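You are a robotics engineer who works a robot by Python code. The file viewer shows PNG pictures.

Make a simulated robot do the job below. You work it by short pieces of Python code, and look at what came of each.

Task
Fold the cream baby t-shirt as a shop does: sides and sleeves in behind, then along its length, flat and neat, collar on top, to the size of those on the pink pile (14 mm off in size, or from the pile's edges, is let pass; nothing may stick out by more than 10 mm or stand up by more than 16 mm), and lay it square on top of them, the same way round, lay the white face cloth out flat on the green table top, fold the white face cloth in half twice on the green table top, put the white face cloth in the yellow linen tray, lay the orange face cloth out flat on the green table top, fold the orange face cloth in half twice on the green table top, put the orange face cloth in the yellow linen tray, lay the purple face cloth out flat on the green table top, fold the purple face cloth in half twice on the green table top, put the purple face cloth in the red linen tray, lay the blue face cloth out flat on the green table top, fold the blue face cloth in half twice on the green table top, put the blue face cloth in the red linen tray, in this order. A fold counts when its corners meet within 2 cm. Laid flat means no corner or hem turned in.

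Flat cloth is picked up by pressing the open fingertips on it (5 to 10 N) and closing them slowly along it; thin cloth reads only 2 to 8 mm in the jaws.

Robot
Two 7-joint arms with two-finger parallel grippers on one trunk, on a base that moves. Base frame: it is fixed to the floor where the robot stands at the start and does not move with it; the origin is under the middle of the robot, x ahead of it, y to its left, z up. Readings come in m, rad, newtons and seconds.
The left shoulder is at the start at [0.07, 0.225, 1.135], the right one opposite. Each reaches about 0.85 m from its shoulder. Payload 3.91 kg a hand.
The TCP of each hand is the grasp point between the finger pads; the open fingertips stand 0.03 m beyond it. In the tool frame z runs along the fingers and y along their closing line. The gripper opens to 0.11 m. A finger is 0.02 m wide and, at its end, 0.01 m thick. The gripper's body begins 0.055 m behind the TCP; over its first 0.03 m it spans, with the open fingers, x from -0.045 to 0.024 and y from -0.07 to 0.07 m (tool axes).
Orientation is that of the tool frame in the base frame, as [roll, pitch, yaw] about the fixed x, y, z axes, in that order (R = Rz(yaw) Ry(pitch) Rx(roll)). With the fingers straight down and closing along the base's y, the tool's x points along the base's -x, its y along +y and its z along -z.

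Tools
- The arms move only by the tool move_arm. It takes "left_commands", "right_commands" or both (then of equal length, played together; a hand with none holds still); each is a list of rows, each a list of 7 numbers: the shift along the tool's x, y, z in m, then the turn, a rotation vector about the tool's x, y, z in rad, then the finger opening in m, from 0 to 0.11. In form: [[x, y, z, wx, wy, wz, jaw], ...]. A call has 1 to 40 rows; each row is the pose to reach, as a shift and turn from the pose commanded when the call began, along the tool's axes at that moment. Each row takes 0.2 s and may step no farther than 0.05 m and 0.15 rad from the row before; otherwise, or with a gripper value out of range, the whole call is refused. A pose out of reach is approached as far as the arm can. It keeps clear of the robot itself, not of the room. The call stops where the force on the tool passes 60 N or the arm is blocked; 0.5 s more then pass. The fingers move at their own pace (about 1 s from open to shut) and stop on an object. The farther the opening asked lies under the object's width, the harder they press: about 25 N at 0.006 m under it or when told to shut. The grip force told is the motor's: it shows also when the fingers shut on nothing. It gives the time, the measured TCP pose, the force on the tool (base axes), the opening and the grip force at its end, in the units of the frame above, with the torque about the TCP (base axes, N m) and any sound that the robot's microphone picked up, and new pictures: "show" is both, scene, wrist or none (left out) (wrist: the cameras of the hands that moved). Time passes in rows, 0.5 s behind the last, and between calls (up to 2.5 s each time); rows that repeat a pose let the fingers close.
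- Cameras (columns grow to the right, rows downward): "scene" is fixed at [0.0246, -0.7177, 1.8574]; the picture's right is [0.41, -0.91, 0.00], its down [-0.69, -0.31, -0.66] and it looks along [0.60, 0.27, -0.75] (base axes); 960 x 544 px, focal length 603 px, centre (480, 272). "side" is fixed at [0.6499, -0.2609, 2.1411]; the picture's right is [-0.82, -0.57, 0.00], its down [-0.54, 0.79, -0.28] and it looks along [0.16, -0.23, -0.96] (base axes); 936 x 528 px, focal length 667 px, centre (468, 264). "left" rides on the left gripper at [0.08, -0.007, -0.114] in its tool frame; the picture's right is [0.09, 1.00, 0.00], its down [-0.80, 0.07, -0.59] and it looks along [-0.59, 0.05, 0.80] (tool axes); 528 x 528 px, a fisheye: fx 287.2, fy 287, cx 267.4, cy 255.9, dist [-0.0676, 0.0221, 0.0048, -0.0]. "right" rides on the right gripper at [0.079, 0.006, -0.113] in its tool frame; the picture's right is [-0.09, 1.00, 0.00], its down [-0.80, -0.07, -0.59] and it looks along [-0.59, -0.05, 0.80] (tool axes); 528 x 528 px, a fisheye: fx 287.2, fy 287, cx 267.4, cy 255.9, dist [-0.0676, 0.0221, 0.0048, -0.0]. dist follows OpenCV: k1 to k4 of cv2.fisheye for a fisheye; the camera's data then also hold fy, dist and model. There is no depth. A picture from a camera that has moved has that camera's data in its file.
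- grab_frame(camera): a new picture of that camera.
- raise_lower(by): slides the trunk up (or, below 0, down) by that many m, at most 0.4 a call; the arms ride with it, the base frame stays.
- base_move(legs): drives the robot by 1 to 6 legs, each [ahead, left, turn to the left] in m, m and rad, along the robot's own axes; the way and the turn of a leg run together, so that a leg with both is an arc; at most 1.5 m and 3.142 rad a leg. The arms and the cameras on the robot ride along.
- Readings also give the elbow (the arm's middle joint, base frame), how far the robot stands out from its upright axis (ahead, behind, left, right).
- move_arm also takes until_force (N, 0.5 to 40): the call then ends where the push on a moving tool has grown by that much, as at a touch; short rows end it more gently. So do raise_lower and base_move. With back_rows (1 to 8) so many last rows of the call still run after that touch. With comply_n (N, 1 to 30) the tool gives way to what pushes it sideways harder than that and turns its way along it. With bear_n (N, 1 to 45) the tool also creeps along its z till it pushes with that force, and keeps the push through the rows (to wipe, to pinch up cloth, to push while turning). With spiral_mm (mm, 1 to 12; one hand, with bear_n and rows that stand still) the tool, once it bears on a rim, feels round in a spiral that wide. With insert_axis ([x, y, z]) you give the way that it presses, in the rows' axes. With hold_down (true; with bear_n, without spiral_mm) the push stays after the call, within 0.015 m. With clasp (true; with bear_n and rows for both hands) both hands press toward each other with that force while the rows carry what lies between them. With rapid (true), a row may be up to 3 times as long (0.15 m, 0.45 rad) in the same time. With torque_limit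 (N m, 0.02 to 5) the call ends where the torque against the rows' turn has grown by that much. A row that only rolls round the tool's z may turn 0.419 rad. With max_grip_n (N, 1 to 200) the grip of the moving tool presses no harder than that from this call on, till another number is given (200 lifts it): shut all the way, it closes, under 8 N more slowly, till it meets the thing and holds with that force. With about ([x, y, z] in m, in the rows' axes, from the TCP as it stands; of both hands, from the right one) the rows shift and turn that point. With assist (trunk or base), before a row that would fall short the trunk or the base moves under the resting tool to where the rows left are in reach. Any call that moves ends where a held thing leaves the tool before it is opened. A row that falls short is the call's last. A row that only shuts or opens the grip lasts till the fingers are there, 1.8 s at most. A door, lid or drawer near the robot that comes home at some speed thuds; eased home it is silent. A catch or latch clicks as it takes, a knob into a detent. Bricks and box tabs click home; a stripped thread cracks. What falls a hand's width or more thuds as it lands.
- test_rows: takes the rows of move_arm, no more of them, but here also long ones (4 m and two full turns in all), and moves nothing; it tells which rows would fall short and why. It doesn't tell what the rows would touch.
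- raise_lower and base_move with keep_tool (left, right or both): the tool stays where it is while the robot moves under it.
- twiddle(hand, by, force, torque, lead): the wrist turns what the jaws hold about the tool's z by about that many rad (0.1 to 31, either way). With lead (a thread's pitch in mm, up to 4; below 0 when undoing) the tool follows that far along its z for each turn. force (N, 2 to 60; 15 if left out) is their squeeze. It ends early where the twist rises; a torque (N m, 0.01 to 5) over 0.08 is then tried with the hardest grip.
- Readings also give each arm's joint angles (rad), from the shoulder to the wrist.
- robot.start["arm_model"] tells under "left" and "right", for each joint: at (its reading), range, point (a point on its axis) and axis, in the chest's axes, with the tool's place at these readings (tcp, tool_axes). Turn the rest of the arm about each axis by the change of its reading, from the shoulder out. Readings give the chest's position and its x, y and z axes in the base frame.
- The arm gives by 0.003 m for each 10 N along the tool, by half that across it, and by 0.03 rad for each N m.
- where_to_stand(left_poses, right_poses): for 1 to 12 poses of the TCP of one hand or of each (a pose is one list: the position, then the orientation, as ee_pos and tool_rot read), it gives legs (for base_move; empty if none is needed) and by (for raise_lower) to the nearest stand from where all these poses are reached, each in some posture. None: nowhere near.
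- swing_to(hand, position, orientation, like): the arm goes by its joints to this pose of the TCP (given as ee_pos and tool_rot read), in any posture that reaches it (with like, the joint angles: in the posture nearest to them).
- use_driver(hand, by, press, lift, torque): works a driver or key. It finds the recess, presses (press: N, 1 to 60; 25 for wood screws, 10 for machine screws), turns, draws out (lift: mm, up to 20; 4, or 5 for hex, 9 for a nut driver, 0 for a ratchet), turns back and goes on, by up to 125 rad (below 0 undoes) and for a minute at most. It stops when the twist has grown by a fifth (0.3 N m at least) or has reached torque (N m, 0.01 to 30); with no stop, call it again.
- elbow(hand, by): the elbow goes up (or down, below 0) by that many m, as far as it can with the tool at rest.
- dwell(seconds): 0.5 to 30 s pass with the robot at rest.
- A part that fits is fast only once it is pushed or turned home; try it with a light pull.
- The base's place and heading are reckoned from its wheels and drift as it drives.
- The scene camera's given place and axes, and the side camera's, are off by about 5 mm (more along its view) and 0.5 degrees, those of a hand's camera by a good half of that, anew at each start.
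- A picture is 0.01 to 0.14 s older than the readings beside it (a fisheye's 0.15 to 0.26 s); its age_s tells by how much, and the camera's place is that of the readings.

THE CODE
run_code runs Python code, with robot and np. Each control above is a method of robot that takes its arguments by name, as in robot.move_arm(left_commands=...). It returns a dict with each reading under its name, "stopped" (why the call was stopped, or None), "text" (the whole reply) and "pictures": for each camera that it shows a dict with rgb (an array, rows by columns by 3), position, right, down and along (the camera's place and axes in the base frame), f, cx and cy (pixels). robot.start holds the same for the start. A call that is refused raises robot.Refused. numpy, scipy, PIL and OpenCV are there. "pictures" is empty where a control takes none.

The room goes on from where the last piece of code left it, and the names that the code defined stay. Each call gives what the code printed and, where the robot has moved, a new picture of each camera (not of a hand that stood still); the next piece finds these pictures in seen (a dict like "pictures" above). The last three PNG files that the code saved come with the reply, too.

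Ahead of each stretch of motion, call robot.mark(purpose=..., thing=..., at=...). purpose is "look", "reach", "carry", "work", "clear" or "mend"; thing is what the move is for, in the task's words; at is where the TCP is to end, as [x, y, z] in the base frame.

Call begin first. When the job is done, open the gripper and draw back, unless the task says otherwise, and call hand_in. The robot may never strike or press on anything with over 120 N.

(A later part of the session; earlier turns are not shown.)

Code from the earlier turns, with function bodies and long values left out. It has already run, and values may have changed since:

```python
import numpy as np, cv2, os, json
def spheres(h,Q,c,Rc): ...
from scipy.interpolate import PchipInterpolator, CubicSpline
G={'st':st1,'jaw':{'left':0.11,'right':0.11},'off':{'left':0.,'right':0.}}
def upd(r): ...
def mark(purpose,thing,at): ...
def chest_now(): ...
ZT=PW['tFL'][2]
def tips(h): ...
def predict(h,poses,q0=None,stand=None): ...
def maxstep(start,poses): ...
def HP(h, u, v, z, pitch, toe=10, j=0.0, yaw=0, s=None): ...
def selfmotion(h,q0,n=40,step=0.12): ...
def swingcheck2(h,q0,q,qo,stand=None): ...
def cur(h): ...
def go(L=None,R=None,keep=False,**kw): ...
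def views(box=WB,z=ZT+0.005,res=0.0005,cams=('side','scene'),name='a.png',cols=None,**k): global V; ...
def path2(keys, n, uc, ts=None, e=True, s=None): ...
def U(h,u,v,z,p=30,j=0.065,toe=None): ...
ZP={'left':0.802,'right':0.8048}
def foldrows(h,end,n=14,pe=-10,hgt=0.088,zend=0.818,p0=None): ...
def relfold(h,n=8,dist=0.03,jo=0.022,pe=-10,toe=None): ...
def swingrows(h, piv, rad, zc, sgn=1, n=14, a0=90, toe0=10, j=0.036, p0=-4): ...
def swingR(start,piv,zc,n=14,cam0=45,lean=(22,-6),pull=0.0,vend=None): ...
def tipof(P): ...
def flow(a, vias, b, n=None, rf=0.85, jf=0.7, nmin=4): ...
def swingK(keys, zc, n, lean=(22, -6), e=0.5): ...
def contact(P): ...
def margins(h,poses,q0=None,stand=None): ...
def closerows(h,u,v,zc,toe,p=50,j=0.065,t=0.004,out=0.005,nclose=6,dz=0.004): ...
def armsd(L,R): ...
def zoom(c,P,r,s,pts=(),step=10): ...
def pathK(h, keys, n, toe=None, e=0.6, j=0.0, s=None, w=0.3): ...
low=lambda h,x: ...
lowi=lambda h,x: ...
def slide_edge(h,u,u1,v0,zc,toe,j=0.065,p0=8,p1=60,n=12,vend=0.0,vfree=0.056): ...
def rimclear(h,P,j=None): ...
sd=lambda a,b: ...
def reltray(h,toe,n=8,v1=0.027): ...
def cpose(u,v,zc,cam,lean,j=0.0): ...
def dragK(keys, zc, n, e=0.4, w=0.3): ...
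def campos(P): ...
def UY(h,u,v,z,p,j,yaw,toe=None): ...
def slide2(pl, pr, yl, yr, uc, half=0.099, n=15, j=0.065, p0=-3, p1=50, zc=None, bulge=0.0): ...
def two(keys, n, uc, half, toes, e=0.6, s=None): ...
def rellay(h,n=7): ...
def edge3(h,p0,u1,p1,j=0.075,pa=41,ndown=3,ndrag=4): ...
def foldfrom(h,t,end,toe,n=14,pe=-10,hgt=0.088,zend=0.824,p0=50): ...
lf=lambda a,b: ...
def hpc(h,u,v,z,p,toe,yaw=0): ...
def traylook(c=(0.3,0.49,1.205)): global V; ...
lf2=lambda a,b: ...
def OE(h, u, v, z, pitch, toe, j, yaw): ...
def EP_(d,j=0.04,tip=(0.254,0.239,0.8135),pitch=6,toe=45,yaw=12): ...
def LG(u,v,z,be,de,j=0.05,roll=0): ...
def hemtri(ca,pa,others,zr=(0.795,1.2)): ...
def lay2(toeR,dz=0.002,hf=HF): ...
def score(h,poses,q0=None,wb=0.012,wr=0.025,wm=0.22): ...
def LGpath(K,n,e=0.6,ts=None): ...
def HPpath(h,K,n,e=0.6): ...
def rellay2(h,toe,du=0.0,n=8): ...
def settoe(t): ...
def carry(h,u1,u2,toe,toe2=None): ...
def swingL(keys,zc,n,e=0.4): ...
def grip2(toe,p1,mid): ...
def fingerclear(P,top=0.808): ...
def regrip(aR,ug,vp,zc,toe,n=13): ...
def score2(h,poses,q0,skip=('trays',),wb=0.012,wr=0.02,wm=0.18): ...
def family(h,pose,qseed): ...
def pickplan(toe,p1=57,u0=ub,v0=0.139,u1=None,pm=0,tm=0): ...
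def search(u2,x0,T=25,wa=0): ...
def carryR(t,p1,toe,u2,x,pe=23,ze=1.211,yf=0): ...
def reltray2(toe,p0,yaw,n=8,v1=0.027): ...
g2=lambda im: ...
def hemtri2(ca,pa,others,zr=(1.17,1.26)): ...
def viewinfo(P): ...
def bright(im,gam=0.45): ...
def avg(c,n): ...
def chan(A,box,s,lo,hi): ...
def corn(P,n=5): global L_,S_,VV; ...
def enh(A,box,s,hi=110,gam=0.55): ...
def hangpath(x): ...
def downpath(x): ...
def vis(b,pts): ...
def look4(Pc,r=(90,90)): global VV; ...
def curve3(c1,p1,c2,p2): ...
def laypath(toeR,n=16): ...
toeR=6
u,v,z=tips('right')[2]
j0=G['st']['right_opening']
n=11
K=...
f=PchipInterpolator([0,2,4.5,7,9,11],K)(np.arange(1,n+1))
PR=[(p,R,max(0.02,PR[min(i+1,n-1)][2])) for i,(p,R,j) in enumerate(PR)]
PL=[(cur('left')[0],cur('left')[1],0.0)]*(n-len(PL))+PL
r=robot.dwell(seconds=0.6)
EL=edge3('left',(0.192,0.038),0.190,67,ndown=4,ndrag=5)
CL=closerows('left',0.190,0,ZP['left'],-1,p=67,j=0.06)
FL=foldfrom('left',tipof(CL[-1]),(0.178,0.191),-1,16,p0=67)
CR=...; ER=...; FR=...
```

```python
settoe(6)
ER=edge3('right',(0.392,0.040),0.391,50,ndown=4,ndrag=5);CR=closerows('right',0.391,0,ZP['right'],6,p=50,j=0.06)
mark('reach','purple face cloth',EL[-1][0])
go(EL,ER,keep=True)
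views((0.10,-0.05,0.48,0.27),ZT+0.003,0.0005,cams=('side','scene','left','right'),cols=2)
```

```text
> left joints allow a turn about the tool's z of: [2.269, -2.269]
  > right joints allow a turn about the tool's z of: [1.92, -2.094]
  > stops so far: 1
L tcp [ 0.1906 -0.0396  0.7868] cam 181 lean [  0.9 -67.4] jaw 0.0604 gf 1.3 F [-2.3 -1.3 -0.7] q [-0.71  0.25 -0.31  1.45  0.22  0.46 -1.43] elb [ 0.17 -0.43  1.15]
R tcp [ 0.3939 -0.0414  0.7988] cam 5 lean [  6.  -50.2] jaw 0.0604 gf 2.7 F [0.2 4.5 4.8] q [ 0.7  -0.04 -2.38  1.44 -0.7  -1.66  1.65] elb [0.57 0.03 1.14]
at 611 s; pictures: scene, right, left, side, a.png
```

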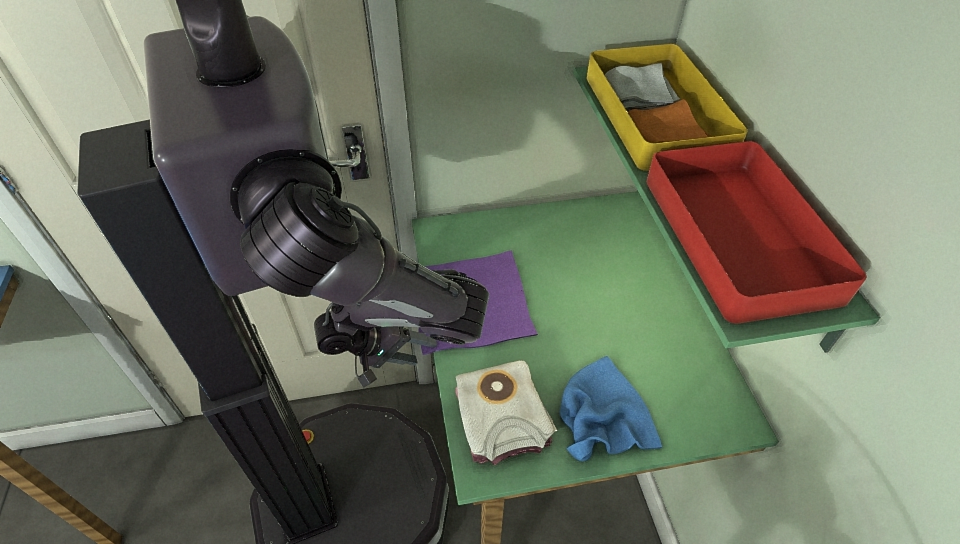

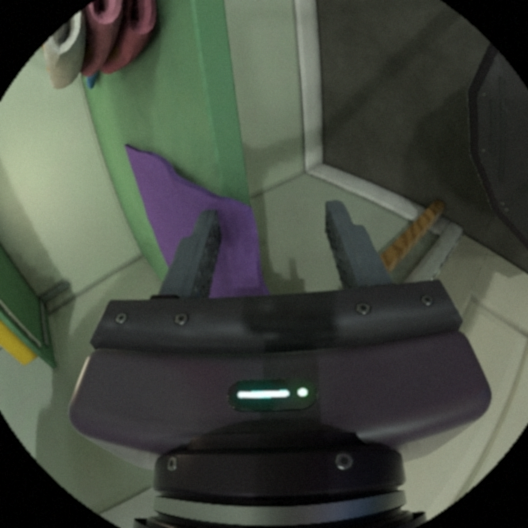

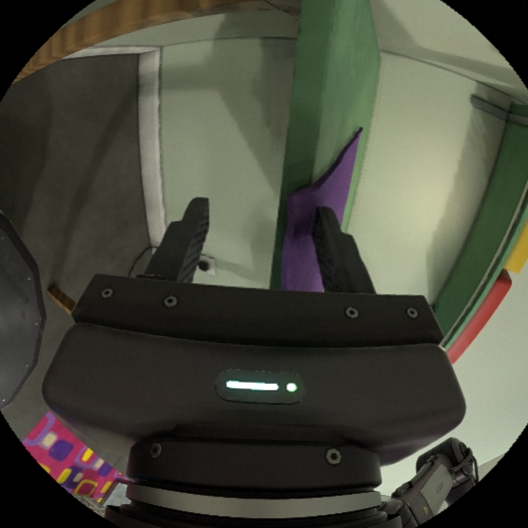

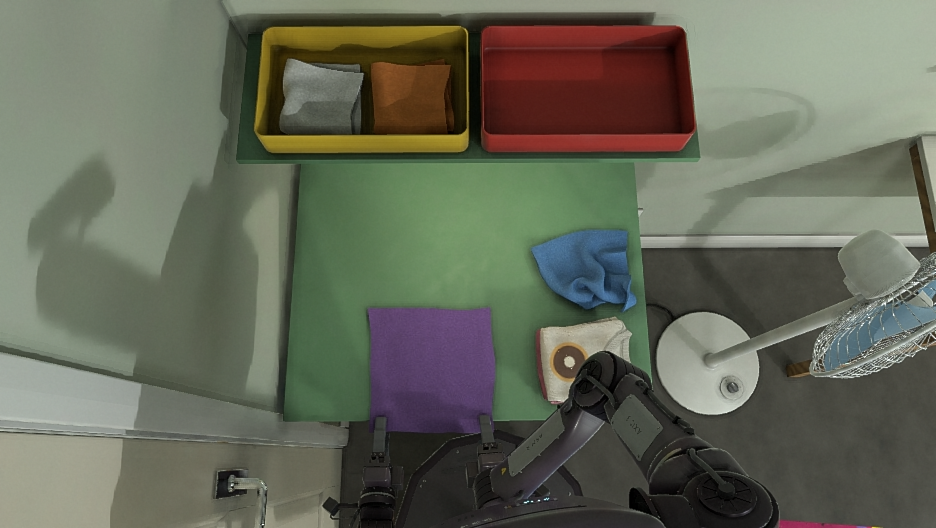

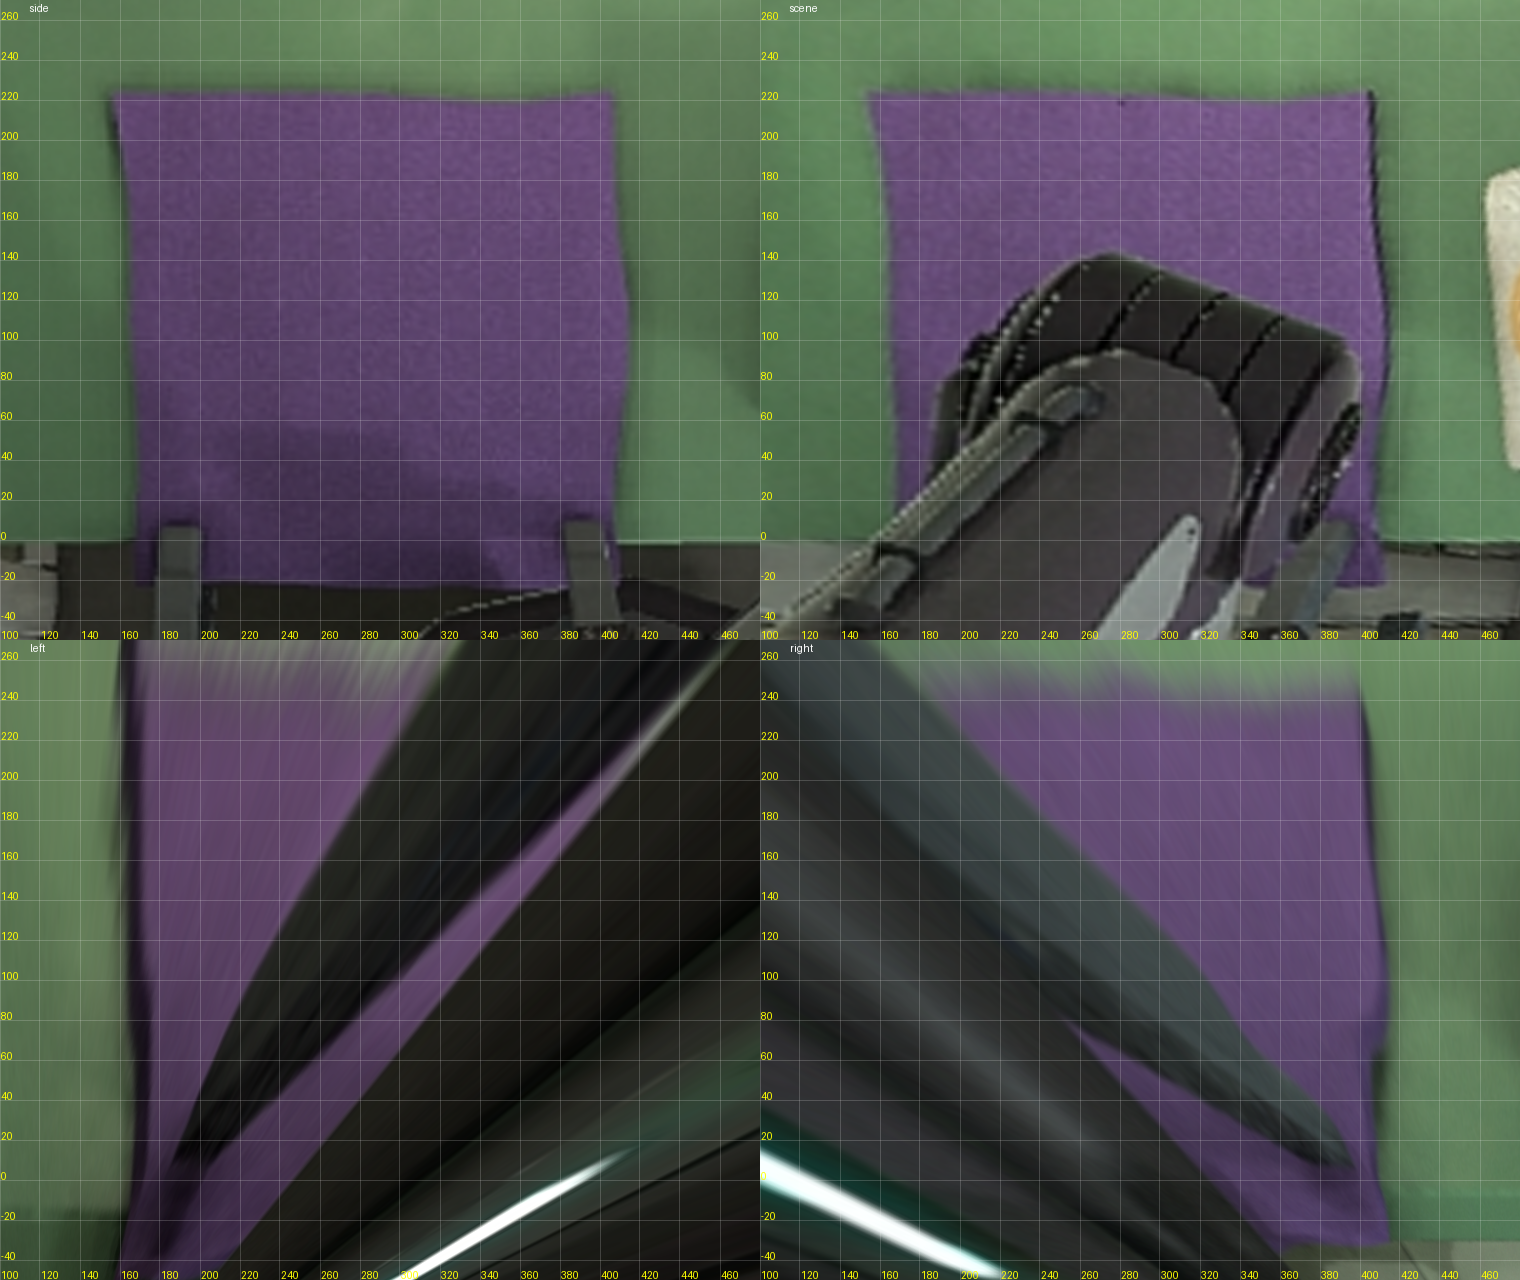

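```python
import inspect, time
views(box=(0.05,-0.1,0.73,0.42),res=0.0008,cams=('side','scene'))
print(margins('left',CL)); print(margins('right',CR))
print(tips('left'),tips('right'))
for h,C_,end,toe,p0 in (('left',CL,(0.178,0.195),-1,67),('right',CR,(0.386,0.196),6,50)):
    t_=tipof(C_[-1]); print(h,t_)
    F=foldfrom(h,t_,end,toe,16,p0=p0)
    print(margins(h,C_+F))
```

```text
mar 0.38@6 j0 body 0.051@0 err 0.000  q [-0.77  0.27 -0.3   1.59  0.22  0.37 -1.43]
mar 0.19@0 j2 body 0.025@0 err 0.000  q [ 0.75  0.04 -2.32  1.56 -0.73 -1.68  1.62]
[[ 0.19   -0.0268  0.7388]
 [ 0.19   -0.0235  0.7466]
 [ 0.19    0.0001  0.8022]
 [ 0.19    0.0034  0.81  ]] [[ 0.391   0.0056  0.8084]
 [ 0.391   0.0001  0.8019]
 [ 0.391  -0.0387  0.7556]
 [ 0.391  -0.0442  0.7491]]
left [ 0.19   -0.0058  0.8042]
mar 0.31@12 j0 body 0.028@25 err 0.000 handle 0.050 q [ 0.36 -0.05 -0.17  1.08 -0.17 -1.62 -1.44]
right [ 0.391  -0.0063  0.8042]
mar 0.19@0 j2 body 0.025@0 err 0.000  q [ 0.9   0.26 -1.33  0.97 -1.26 -0.34  0.78]
at 611 s; pictures: a.png
```

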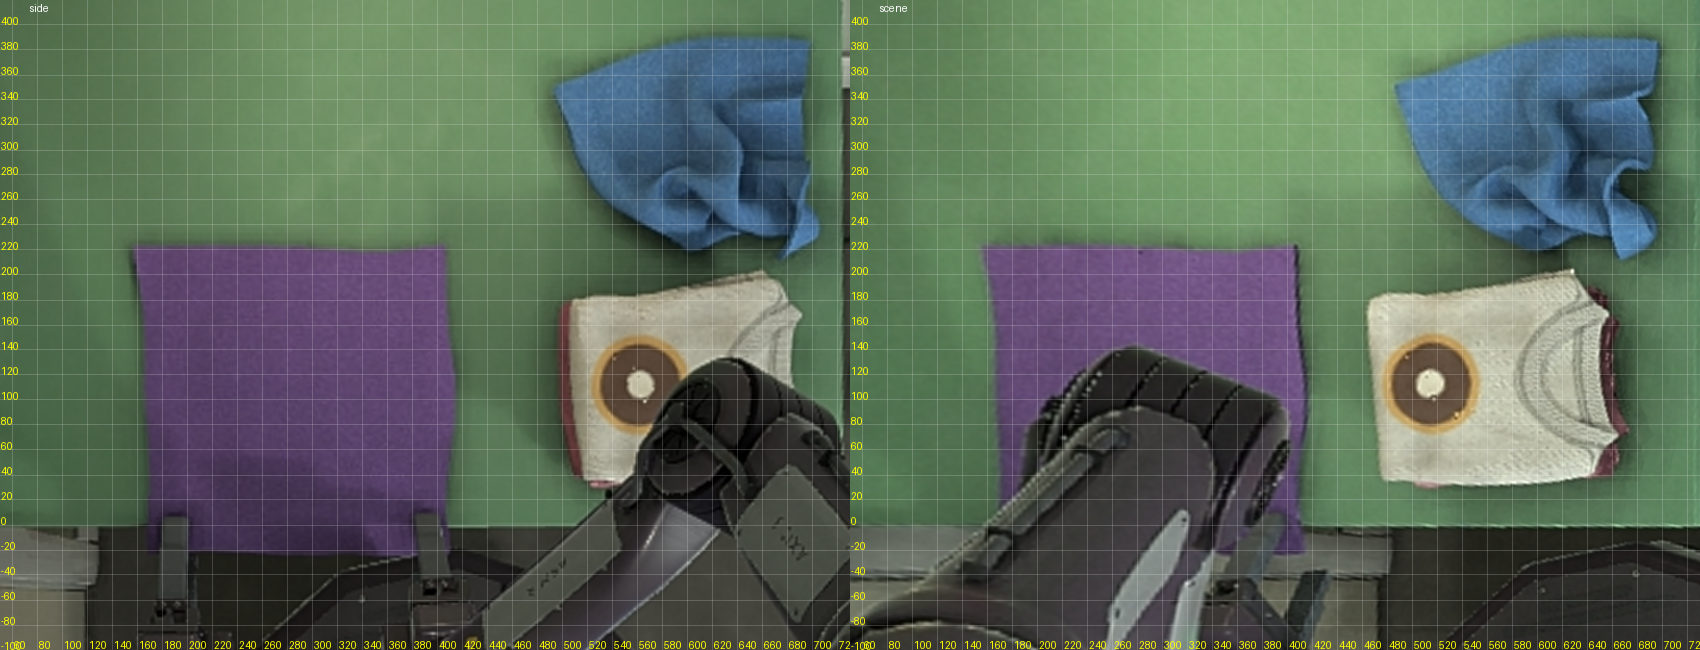

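```python
mark('reach','purple face cloth',(0.391,-0.006,0.804))
r=go(CL,CR)
views(box=(0.10,-0.1,0.48,0.28),res=0.0005,cams=('side',))
print(tips('left'),tips('right'))
```

```text
> left joints allow a turn about the tool's z of: [2.094, -2.443]
  > right joints allow a turn about the tool's z of: [2.094, -1.222]
  > stops so far: 1
L tcp [ 0.1911 -0.0331  0.8161] cam 181 lean [  0.8 -67. ] jaw 0.0032 gf 25.5 F [-2.2 -0.9 -1.7] q [-0.78  0.28 -0.3   1.59  0.22  0.38 -1.43] elb [ 0.16 -0.44  1.16]
R tcp [ 0.394  -0.029   0.8243] cam 5 lean [  6. -50.] jaw 0.0030 gf 25.0 F [2.5 0.8 1.1] q [ 0.74  0.04 -2.31  1.55 -0.73 -1.7   1.62] elb [0.59 0.04 1.15]
[[ 0.1907 -0.0094  0.7951]
 [ 0.1907 -0.0061  0.8029]
 [ 0.1907 -0.0049  0.8059]
 [ 0.1907 -0.0015  0.8137]] [[ 0.3909  0.0004  0.813 ]
 [ 0.3908 -0.005   0.8064]
 [ 0.3908 -0.0069  0.8041]
 [ 0.3908 -0.0124  0.7976]]
at 614 s; pictures: scene, right, left, side, a.png
```

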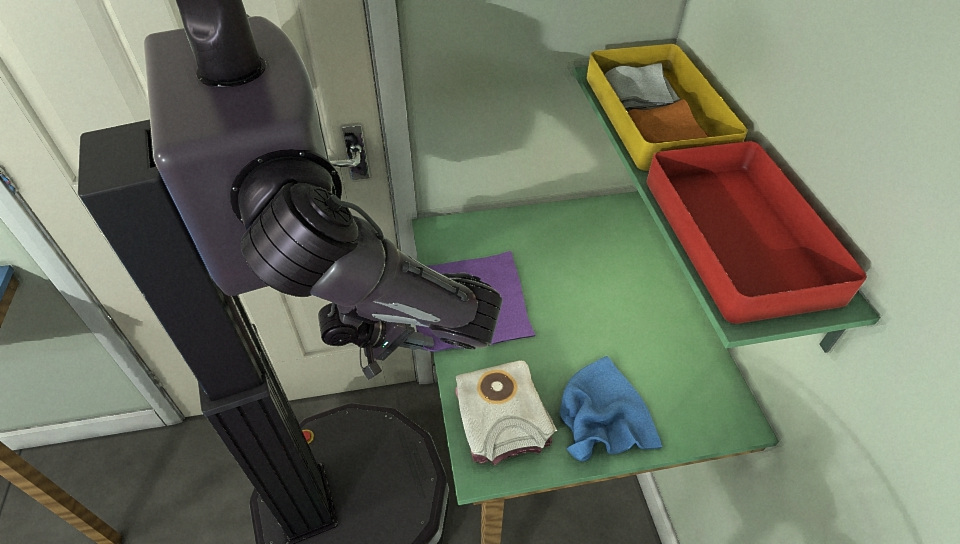

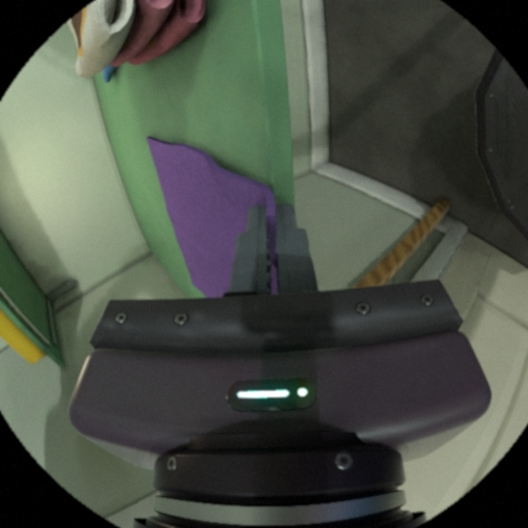

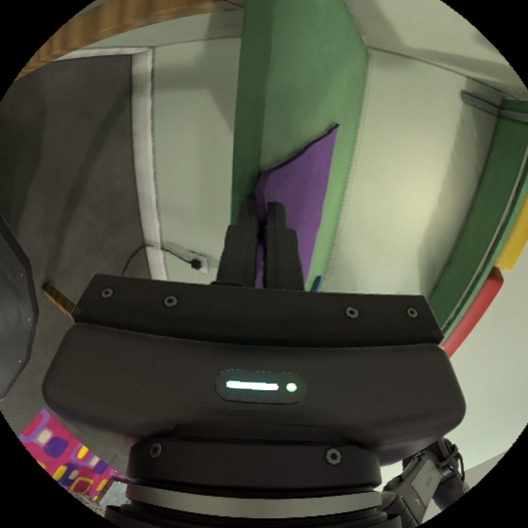

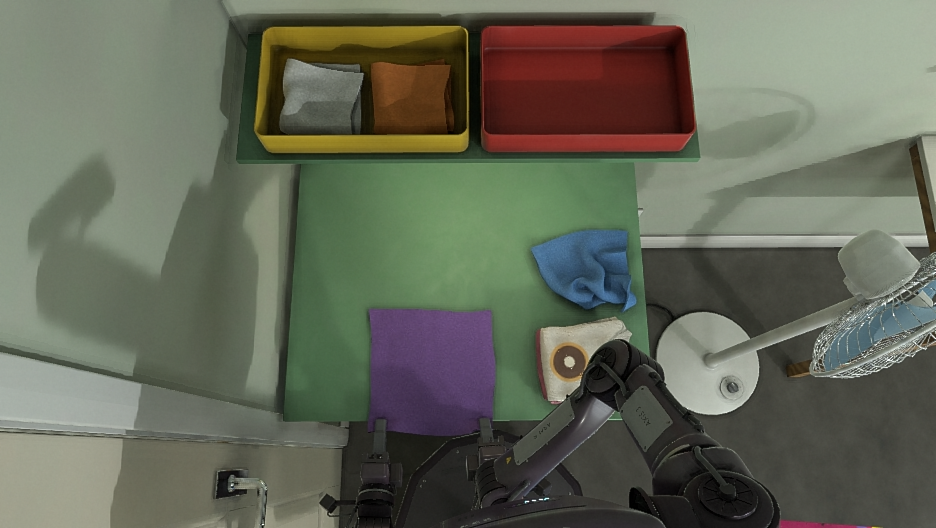

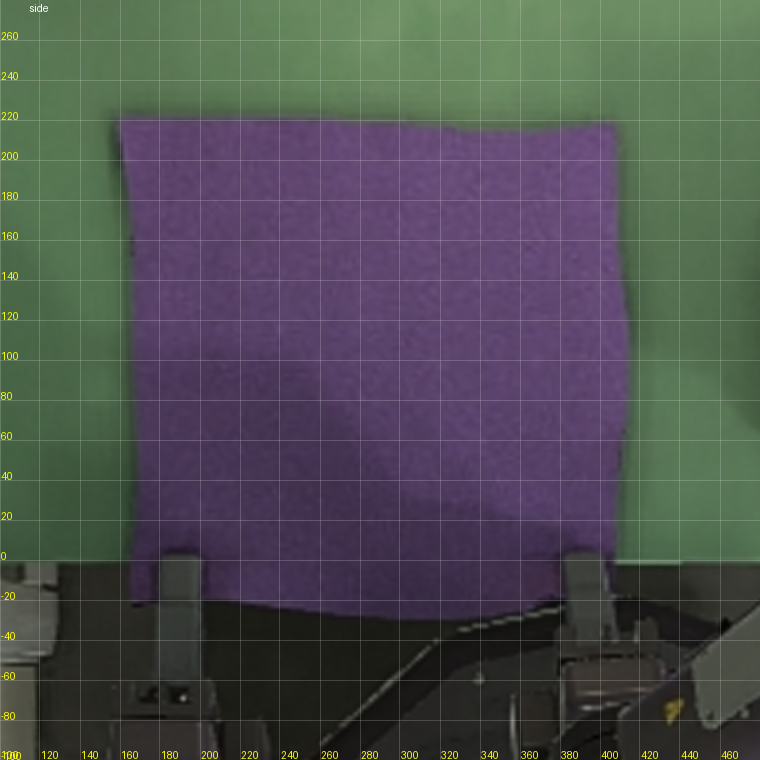

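```python
tl=tips('left')[1:3].mean(0);tr=tips('right')[1:3].mean(0)
FL=foldfrom('left',tl,(0.185,0.194),-1,16,p0=67);FR=foldfrom('right',tr,(0.388,0.191),6,16,p0=50)
print(margins('left',FL));print(margins('right',FR));print(maxstep(cur('left'),FL),maxstep(cur('right'),FR),armsd(FL,FR).min())
mark('work','purple face cloth',(0.388,0.196,0.853))
r=go(FL,FR)
views(box=(0.10,-0.05,0.48,0.30),res=0.0005,cams=('side','scene'))
```

```text
mar 0.31@2 j0 body 0.026@15 err 0.000  q [ 0.35 -0.05 -0.19  1.09 -0.13 -1.62 -1.46]
mar 0.21@15 j4 body 0.034@0 err 0.000  q [ 0.89  0.28 -1.34  1.01 -1.26 -0.34  0.8 ]
0.7328380161236443 0.571042609966476 0.118
  > left joints allow a turn about the tool's z of: [2.967, -2.443]
  > right joints allow a turn about the tool's z of: [3.316, -4.538]
  > stops so far: 1
L tcp [0.1853 0.1985 0.8544] cam 180 lean [1.2 9.8] jaw 0.0030 gf 24.9 F [-3.  -0.6 -3.1] q [ 0.32 -0.04 -0.19  1.14 -0.12 -1.63 -1.46] elb [ 0.19 -0.13  1.1 ]
R tcp [0.3917 0.1955 0.8514] cam 359 lean [ 6.  10.3] jaw 0.0029 gf 25.4 F [ 0.1 -1.1  1.5] q [ 0.88  0.29 -1.32  1.04 -1.27 -0.36  0.81] elb [0.65 0.09 1.2 ]
at 617 s; pictures: scene, right, left, side, a.png
```

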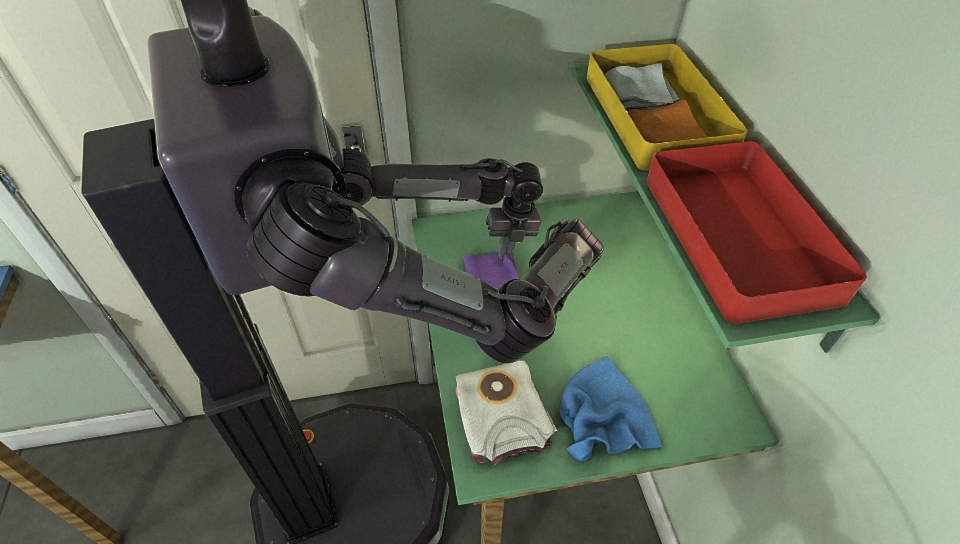

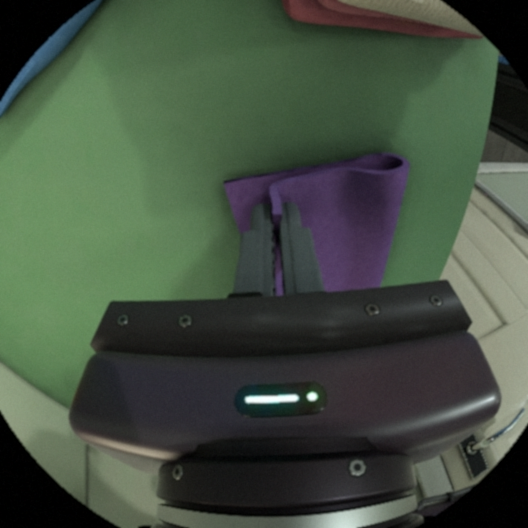

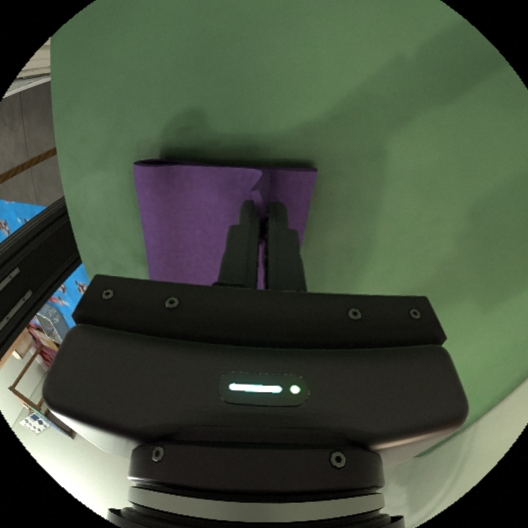

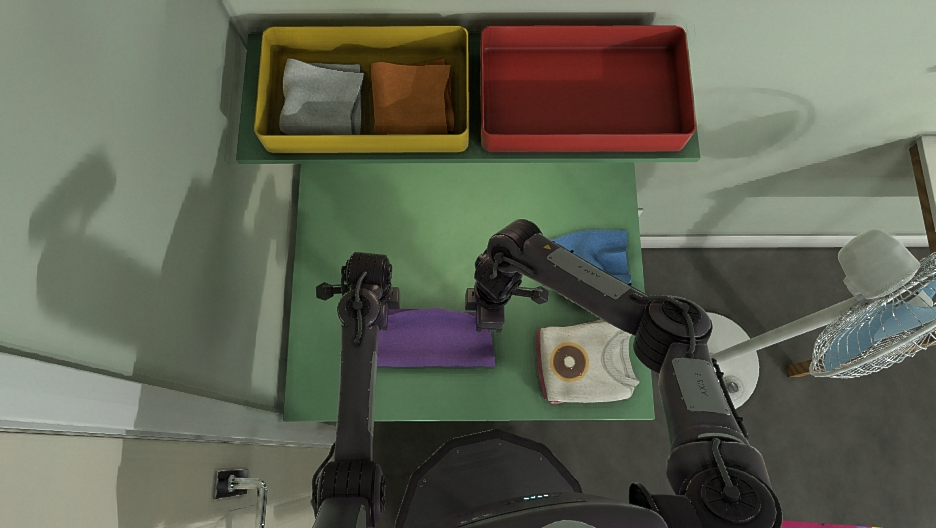

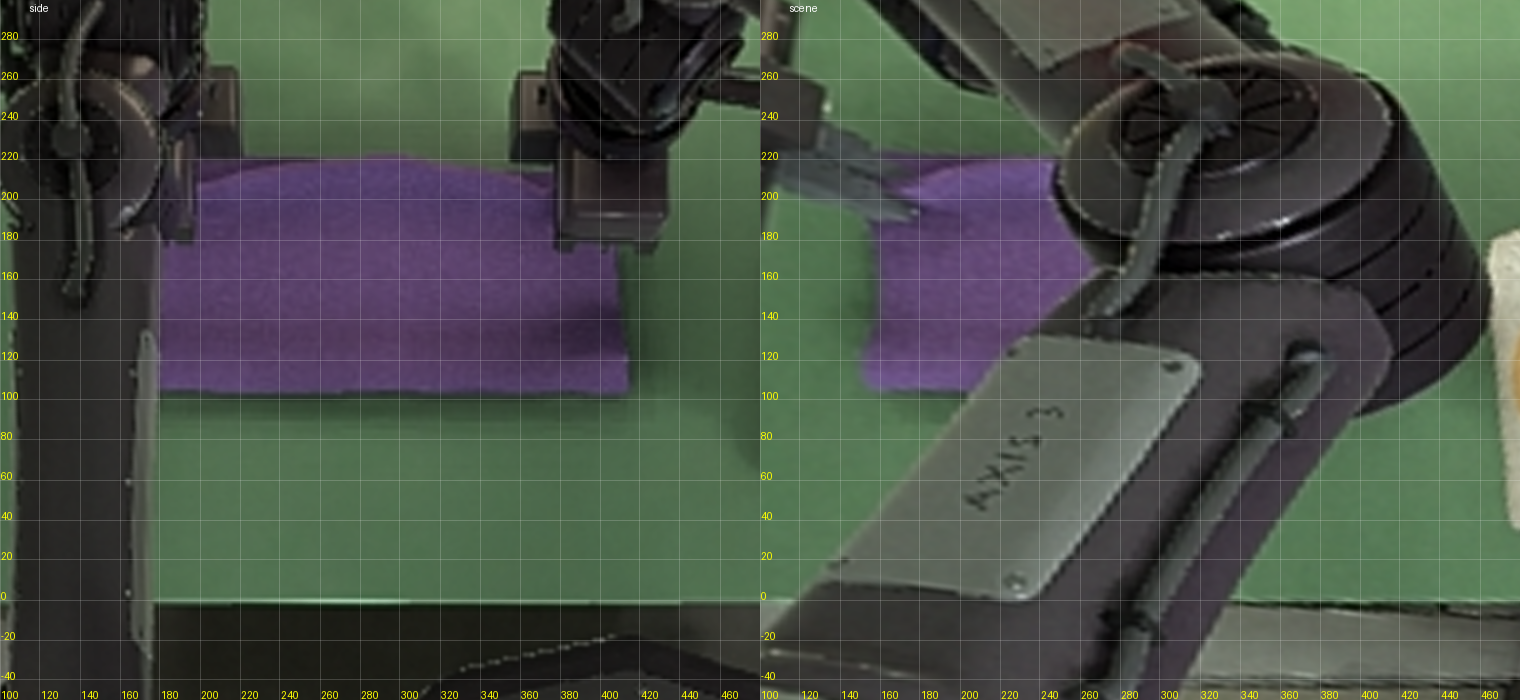

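```python
RL=relfold('left',dist=0.034);RR=relfold('right',dist=0.034,toe=6)
print(margins('left',RL));print(margins('right',RR))
mark('clear','purple face cloth',tuple(RR[-1][0]))
r=go(RL,RR)
views(box=(0.12,0.07,0.45,0.27),z=ZT+0.005,res=0.0005,cams=('side','scene','left','right'),cols=2)
```

```text
mar 0.32@7 j1 body 0.026@3 err 0.000  q [ 0.47 -0.08 -0.18  1.01 -0.12 -1.66 -1.47]
mar 0.14@7 j4 body 0.042@5 err 0.000 shelf 0.037 q [ 0.98  0.25 -1.32  0.92 -1.32 -0.29  0.77]
  > left joints allow a turn about the tool's z of: [2.793, -2.793]
  > right joints allow a turn about the tool's z of: [2.443, -4.538]
  > stops so far: 1
L tcp [0.1842 0.2385 0.8857] cam 180 lean [ 1.3 10.4] jaw 0.0260 gf 0.0 F [-2.4 -0.1 -2.6] q [ 0.46 -0.08 -0.18  1.03 -0.13 -1.67 -1.46] elb [ 0.19 -0.09  1.12]
R tcp [0.3918 0.235  0.8832] cam 359 lean [5.9 9.9] jaw 0.0258 gf 0.1 F [-1.3 -1.2  1.3] q [ 0.97  0.26 -1.3   0.95 -1.34 -0.33  0.78] elb [0.64 0.11 1.22]
at 620 s; pictures: scene, right, left, side, a.png
```

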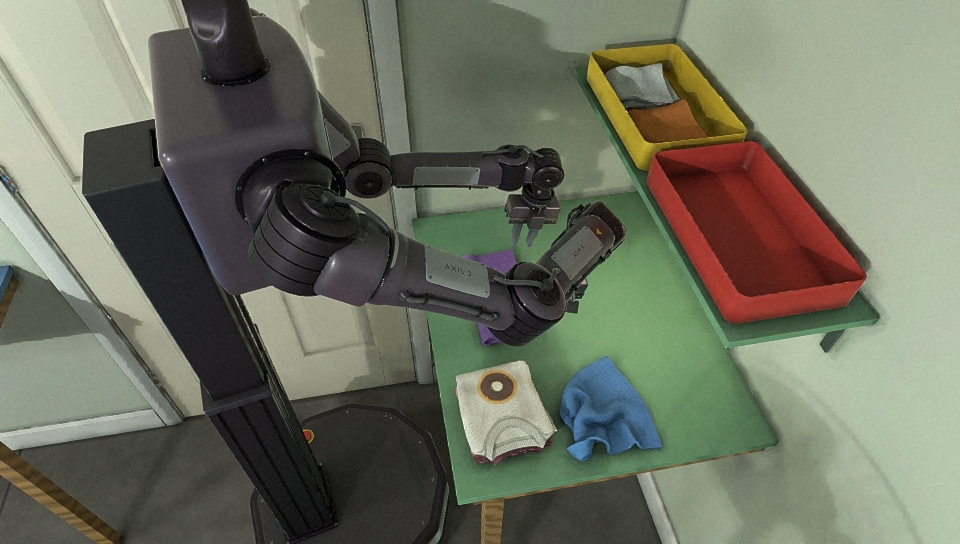

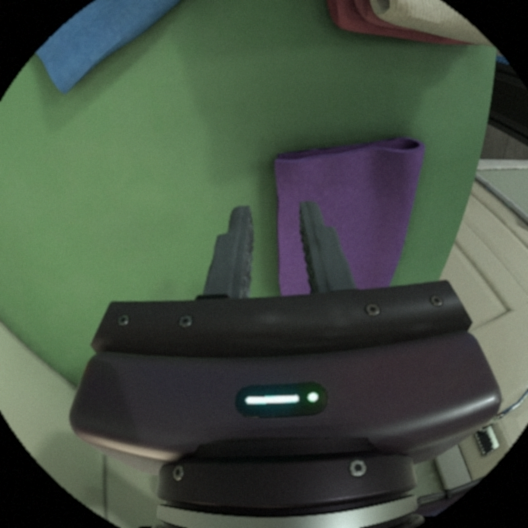

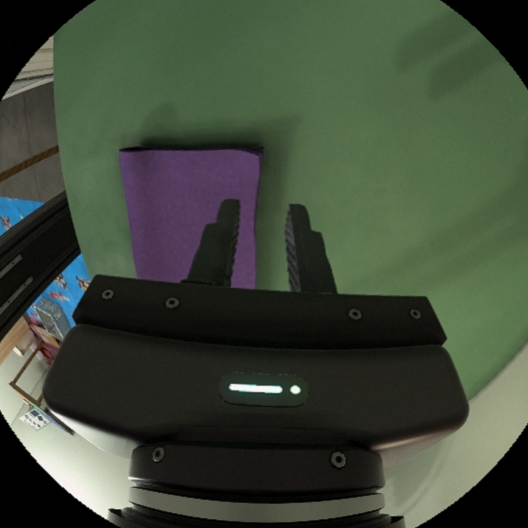

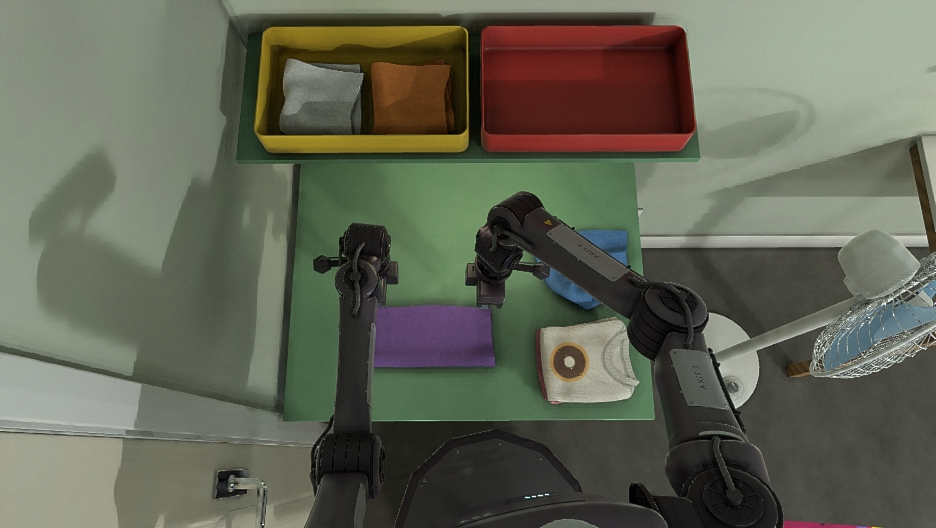

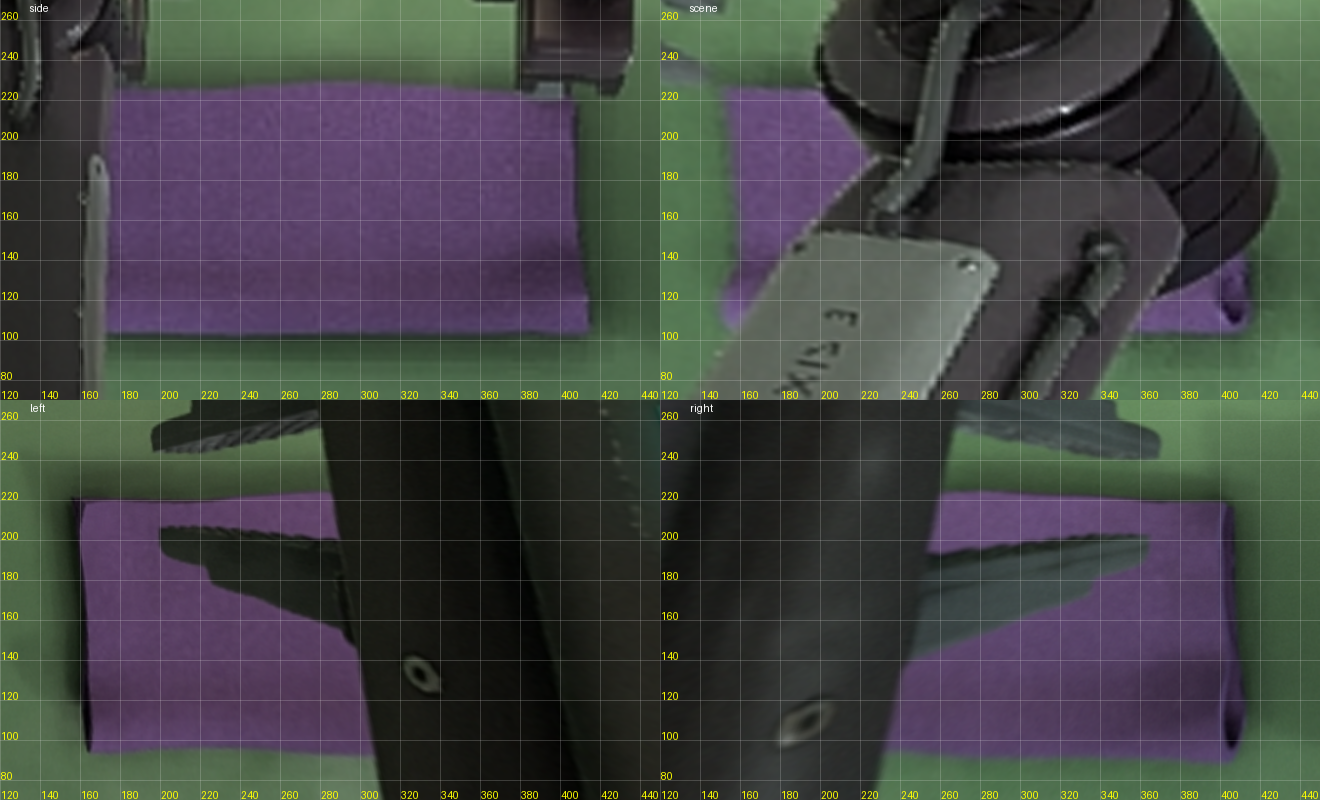

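```python
keysS=[(0.178,0.163,-32,28,-10),(0.185,0.116,-13,28,-10),(0.210,0.070,8,27,-11),(0.257,0.032,30,26,-12),(0.303,0.0168,48,25,-13),(0.34,0.010,61,24,-14),(0.374,0.008,73,24,-14)]
b=cpose(0.178,0.163,0.817,-32,(28,-10))
AR=flow(cur('right'),[(0.30,0.205,0.872),(0.20,0.168,0.848)],b)
DR=[cpose(0.178,0.163,0.809,-32,(28,-10)),cpose(0.178,0.163,0.805,-32,(28,-10))]
SW=swingL(keysS,0.805,18)
print(len(AR),maxstep(DR[-1],SW))
print(margins('right',AR+DR)); print(margins('right',AR+DR+SW))
toe=27;zc=0.8045+0.01*np.sin(np.radians(toe))
A,A2=regrip(SW[-1],0.372,0.034,zc,toe)
print(margins('right',AR+DR+SW+A))
Dg=[U('right',0.372,0.034-0.032*s,zc-0.0012,41+14*s,0.075-0.019*s,toe) for s in np.linspace(0.2,1,5)]
Cc=closerows('right',0.372,0.002,zc,toe,p=55,t=0.007,dz=0.004,out=0.005,j=0.056)
Ff=foldfrom('right',tipof(Cc[-1]),(0.372,0.19),27,16,pe=-12,zend=0.831,p0=55)
allr=AR+DR+SW+A+Dg+Cc+Ff
print(margins('right',allr))
Q=predict('right',allr)[0]
print(np.round(Q[::4],2))
PL=flow(cur('left'),[(0.165,0.19,0.93)],HP('left',0.152,0.088,0.992,42,-1,0.026),n=len(AR))
print(margins('left',PL),armsd(PL,AR).min(), maxstep(cur('left'),PL))
```

```text
8 0.8905848261098523
mar 0.16@0 j4 body 0.027@9 err 0.000 shelf 0.045 q [ 0.63  0.02 -1.29  1.01 -0.51 -0.57  1.  ]
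mar 0.16@0 j4 body 0.027@9 err 0.000 shelf 0.045 pile 0.041 q [ 1.11  0.39 -2.39  1.86 -0.03 -0.8  -0.16]
mar 0.09@35 j2 body 0.027@9 err 0.000 shelf 0.045 pile 0.041 q [ 0.63  0.31 -2.45  1.54  1.08 -0.9  -0.02]
mar 0.00@60 j2 body 0.027@9 err 0.000 shelf 0.045 pile 0.029 q [ 1.45  0.27 -2.56  1.34 -0.09  0.35  1.54]
[[ 0.93  0.27 -1.24  1.   -1.3  -0.36  0.83]
 [ 0.69  0.19 -1.17  1.24 -0.89 -0.61  1.09]
 [ 0.63  0.02 -1.28  1.03 -0.52 -0.58  1.01]
 [ 0.65  0.07 -1.42  1.14 -0.48 -0.59  0.89]
 [ 0.72  0.17 -1.67  1.37 -0.41 -0.68  0.65]
 [ 0.85  0.28 -1.96  1.62 -0.3  -0.77  0.37]
 [ 1.02  0.35 -2.25  1.79 -0.14 -0.82  0.06]
 [ 1.12  0.41 -2.39  1.9  -0.01 -0.82 -0.15]
 [ 0.98  0.5  -2.46  1.95  0.54 -0.91 -0.3 ]
 [ 0.71  0.4  -2.47  1.78  1.11 -0.91 -0.34]
 [ 0.63  0.31 -2.46  1.56  1.14 -0.91 -0.08]
 [ 0.53  0.25 -2.47  1.43  1.26 -0.88 -0.17]
 [ 0.37  0.21 -2.4   1.28  1.45 -0.77 -0.4 ]
 [ 0.37  0.28 -2.32  1.39  1.45 -0.71 -0.5 ]
 [ 0.37  0.28 -2.32  1.4   1.45 -0.71 -0.5 ]
 [ 0.71  0.26 -2.57  1.68  1.4  -1.01 -0.28]
 [ 1.36  0.38 -2.56  2.05  0.19 -0.95  0.98]
 [ 1.58  0.37 -2.56  1.82 -0.1  -0.26  1.41]
 [ 1.48  0.29 -2.56  1.42 -0.1   0.26  1.52]]
mar 0.15@7 j3 body 0.027@0 err 0.000  q [-0.68 -0.04  0.09  2.36 -0.36 -0.94 -1.5 ] 0.026 1.148238607843315
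at 620 s; pictures: none, as the robot has not moved
```

```python
qS=predict('right',AR+DR+SW)[0][-1]
def fold2plan(aR,toe,ug=0.372,p1=55,vend=0.19):
    zc=0.8045+0.01*np.sin(np.radians(abs(toe)))
    A,A2=regrip(aR,ug,0.034,zc,toe)
    Dg=[U('right',ug,0.034-0.032*s,zc-0.0012,41+(p1-41)*s,0.075-0.019*s,toe) for s in np.linspace(0.2,1,5)]
    Cc=closerows('right',ug,0.002,zc,toe,p=p1,t=0.007,dz=0.004,out=0.005,j=0.056)
    Ff=foldfrom('right',tipof(Cc[-1]),(ug,vend),toe,16,pe=-12,zend=0.831,p0=p1)
    return A,A2,Dg,Cc,Ff
for toe in (-5,0,3,6,10,14,18,22):
    A,A2,Dg,Cc,Ff=fold2plan(SW[-1],toe)
    print(toe,margins('right',A+Dg+Cc,qS),'|',margins('right',A+Dg+Cc+Ff,qS))
```

```text
-5 mar 0.06@19 j2 body 0.011@19 err 0.000 pile 0.048 q [ 0.67 -0.1  -2.51  1.37  0.55 -1.83  0.52] | mar 0.06@19 j2 body -0.010@45 err 0.000 pile 0.048 q [ 0.32 -0.19 -0.46  1.08  0.55 -1.68 -1.42]
0 mar 0.01@19 j2 body 0.015@19 err 0.000 pile 0.047 q [ 0.72 -0.09 -2.56  1.43  0.47 -1.79  0.64] | mar 0.00@34 j4 body -0.033@44 err 0.005 pile 0.047 q [ 0.46 -0.4  -0.19  0.82  1.41 -1.42 -2.38]
3 mar 0.00@17 j2 body -0.006@19 err 0.032 pile 0.047 q [ 0.49 -0.12 -2.57  1.09  1.47 -1.54 -0.33] | mar 0.00@17 j2 body -0.036@44 err 0.032 pile 0.047 q [ 0.42 -0.4  -0.16  0.88  1.35 -1.43 -2.35]
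6 mar 0.00@17 j4 body 0.003@19 err 0.033 pile 0.047 q [ 0.5  -0.09 -2.57  1.14  1.47 -1.47 -0.33] | mar 0.00@17 j4 body -0.031@45 err 0.039 pile 0.047 q [ 0.24 -0.26 -0.26  1.17  0.7  -1.61 -1.71]
10 mar 0.00@17 j4 body 0.014@19 err 0.032 pile 0.047 q [ 0.51 -0.03 -2.57  1.19  1.47 -1.37 -0.33] | mar 0.00@17 j4 body -0.031@45 err 0.032 pile 0.047 q [ 0.17 -0.26 -0.12  1.27  0.19 -1.6  -1.35]
14 mar 0.00@18 j4 body 0.026@19 err 0.031 pile 0.046 q [ 0.51  0.02 -2.57  1.25  1.47 -1.26 -0.34] | mar 0.00@18 j4 body -0.028@45 err 0.031 pile 0.046 q [ 0.19 -0.26  0.11  1.23 -0.68 -1.57 -0.69]
18 mar 0.00@18 j4 body 0.037@17 err 0.002 pile 0.046 q [ 0.18  0.26 -2.05  1.35  1.47 -0.68 -0.71] | mar 0.00@18 j4 body 0.022@35 err 0.006 pile 0.046 q [ 0.57  0.25 -0.7   1.04 -1.33 -0.63  0.47]
22 mar 0.00@26 j4 body 0.039@18 err 0.000 pile 0.046 q [ 0.27  0.27 -2.18  1.38  1.46 -0.71 -0.61] | mar 0.00@33 j2 body 0.037@34 err 0.006 pile 0.041 q [ 1.47  0.22 -2.55  1.32 -0.19  0.35  1.56]
at 620 s; pictures: none, as the robot has not moved
```

```python
qb=predict('right',AR)[0][-1]
F=selfmotion('right',qb);c_,Rc_=chest_now()
Pq,rq=spheres('right',F,c_,Rc_)
for i in range(0,len(F),3):
    s=''
    for toe in (6,15,27):
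        A,A2,Dg,Cc,Ff=fold2plan(SW[-1],toe)
        s+=' %5.1f'%score2('right',DR+SW+A+Dg+Cc+Ff,F[i])
    print(i,np.round(F[i],2),np.round(Pq[i,5],2),s)
print(qb)
```

```text
0 [ 1.33 -0.25 -2.51  1.1  -0.23 -0.13  2.31] [0.49 0.11 1.3 ]   35.9  29.6   9.2
3 [ 1.23 -0.15 -2.3   1.09 -0.33 -0.18  2.08] [0.52 0.11 1.27]   35.9  29.6   9.2
6 [ 1.12 -0.06 -2.08  1.08 -0.42 -0.25  1.85] [0.54 0.11 1.24]   35.9  29.6   9.2
9 [ 0.99 -0.   -1.86  1.07 -0.49 -0.34  1.63] [0.56 0.09 1.21]   35.9  29.6   9.2
12 [ 0.86  0.03 -1.64  1.06 -0.53 -0.43  1.41] [0.57 0.08 1.19]   35.9  29.6   9.2
15 [ 0.72  0.04 -1.42  1.06 -0.55 -0.53  1.18] [0.58 0.05 1.16]   35.9  29.6   9.1
18 [ 0.59  0.02 -1.2   1.06 -0.53 -0.63  0.94] [0.58 0.02 1.14]   35.9  21.9   7.0
21 [ 0.46 -0.02 -1.01  1.07 -0.48 -0.73  0.7 ] [ 0.58 -0.01  1.12]   35.9  21.8   5.3
24 [ 0.34 -0.08 -0.83  1.08 -0.4  -0.8   0.44] [ 0.57 -0.04  1.11]   32.5  12.1   3.8
27 [ 0.24 -0.16 -0.68  1.1  -0.29 -0.86  0.17] [ 0.56 -0.07  1.1 ]   16.2  12.9   7.3
30 [ 0.16 -0.25 -0.54  1.11 -0.15 -0.9  -0.1 ] [ 0.54 -0.1   1.1 ]   14.8  13.5  12.4
33 [ 0.09 -0.36 -0.42  1.11 -0.01 -0.92 -0.38] [ 0.51 -0.13  1.11]   19.1  18.0  18.5
[ 0.6341  0.0323 -1.2732  1.0584 -0.5404 -0.5988  1.0245]
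at 620 s; pictures: none, as the robot has not moved
```

```python
for i in (22,23,24,25):
    for toe in (23,25,27,30):
        A,A2,Dg,Cc,Ff=fold2plan(SW[-1],toe)
        print(i,toe,margins('right',DR+SW+A+Dg+Cc+Ff,F[i]))
b2=cpose(0.180,0.165,0.835,-32,(28,-10))
qt=predict('right',[b2]*3,F[24])[0][-1]
ql=predict('left',PL)[0][-1]
print(swingcheck2('right',G['st']['right_joint angles'],qt,ql))
```

```text
22 23 mar 0.05@48 j4 body 0.017@1 err 0.000 pile 0.039 q [ 0.86  0.45 -1.38  1.18 -1.03 -0.08  0.77]
22 25 mar 0.07@46 j4 body 0.017@1 err 0.000 pile 0.034 q [ 0.89  0.48 -1.46  1.2  -0.95 -0.01  0.8 ]
22 27 mar 0.09@46 j4 body 0.017@1 err 0.000 pile 0.029 q [ 0.92  0.51 -1.53  1.23 -0.88  0.05  0.83]
22 30 mar 0.13@45 j4 body 0.017@1 err 0.000 pile 0.021 q [ 0.96  0.53 -1.62  1.25 -0.78  0.13  0.86]
23 23 mar 0.07@46 j4 body 0.012@1 err 0.000 pile 0.039 q [ 0.77  0.43 -1.21  1.15 -1.1  -0.18  0.68]
23 25 mar 0.09@46 j4 body 0.012@1 err 0.000 pile 0.034 q [ 0.82  0.47 -1.32  1.18 -1.02 -0.08  0.73]
23 27 mar 0.12@45 j4 body 0.012@1 err 0.000 pile 0.029 q [ 0.85  0.5  -1.4   1.21 -0.95 -0.01  0.76]
23 30 mar 0.15@45 j4 body 0.012@1 err 0.000 pile 0.021 q [ 0.9   0.53 -1.52  1.24 -0.84  0.09  0.8 ]
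24 23 mar 0.09@47 j4 body 0.007@1 err 0.000 pile 0.039 q [ 0.71  0.41 -1.09  1.13 -1.15 -0.25  0.62]
24 25 mar 0.12@45 j4 body 0.007@1 err 0.000 pile 0.034 q [ 0.76  0.45 -1.21  1.17 -1.08 -0.15  0.67]
24 27 mar 0.14@45 j4 body 0.007@1 err 0.000 pile 0.029 q [ 0.8   0.49 -1.3   1.19 -1.   -0.06  0.71]
24 30 mar 0.19@44 j4 body 0.007@1 err 0.000 pile 0.021 q [ 0.84  0.53 -1.41  1.22 -0.9   0.04  0.75]
25 23 mar 0.12@45 j4 body -0.000@1 err 0.000 pile 0.039 q [ 0.65  0.38 -0.98  1.12 -1.19 -0.33  0.57]
25 25 mar 0.14@45 j4 body -0.000@1 err 0.000 pile 0.034 q [ 0.7   0.43 -1.1   1.15 -1.12 -0.21  0.62]
25 27 mar 0.17@45 j4 body -0.000@1 err 0.000 pile 0.029 q [ 0.74  0.47 -1.2   1.18 -1.05 -0.12  0.65]
25 30 mar 0.22@44 j4 body -0.000@1 err 0.000 pile 0.021 q [ 0.79  0.52 -1.32  1.21 -0.95 -0.01  0.7 ]
room 0.037 other 0.029 body 0.011 tipz 0.834 dev 0.012 uv [0.15 0.13] [0.39 0.27]
at 620 s; pictures: none, as the robot has not moved
```

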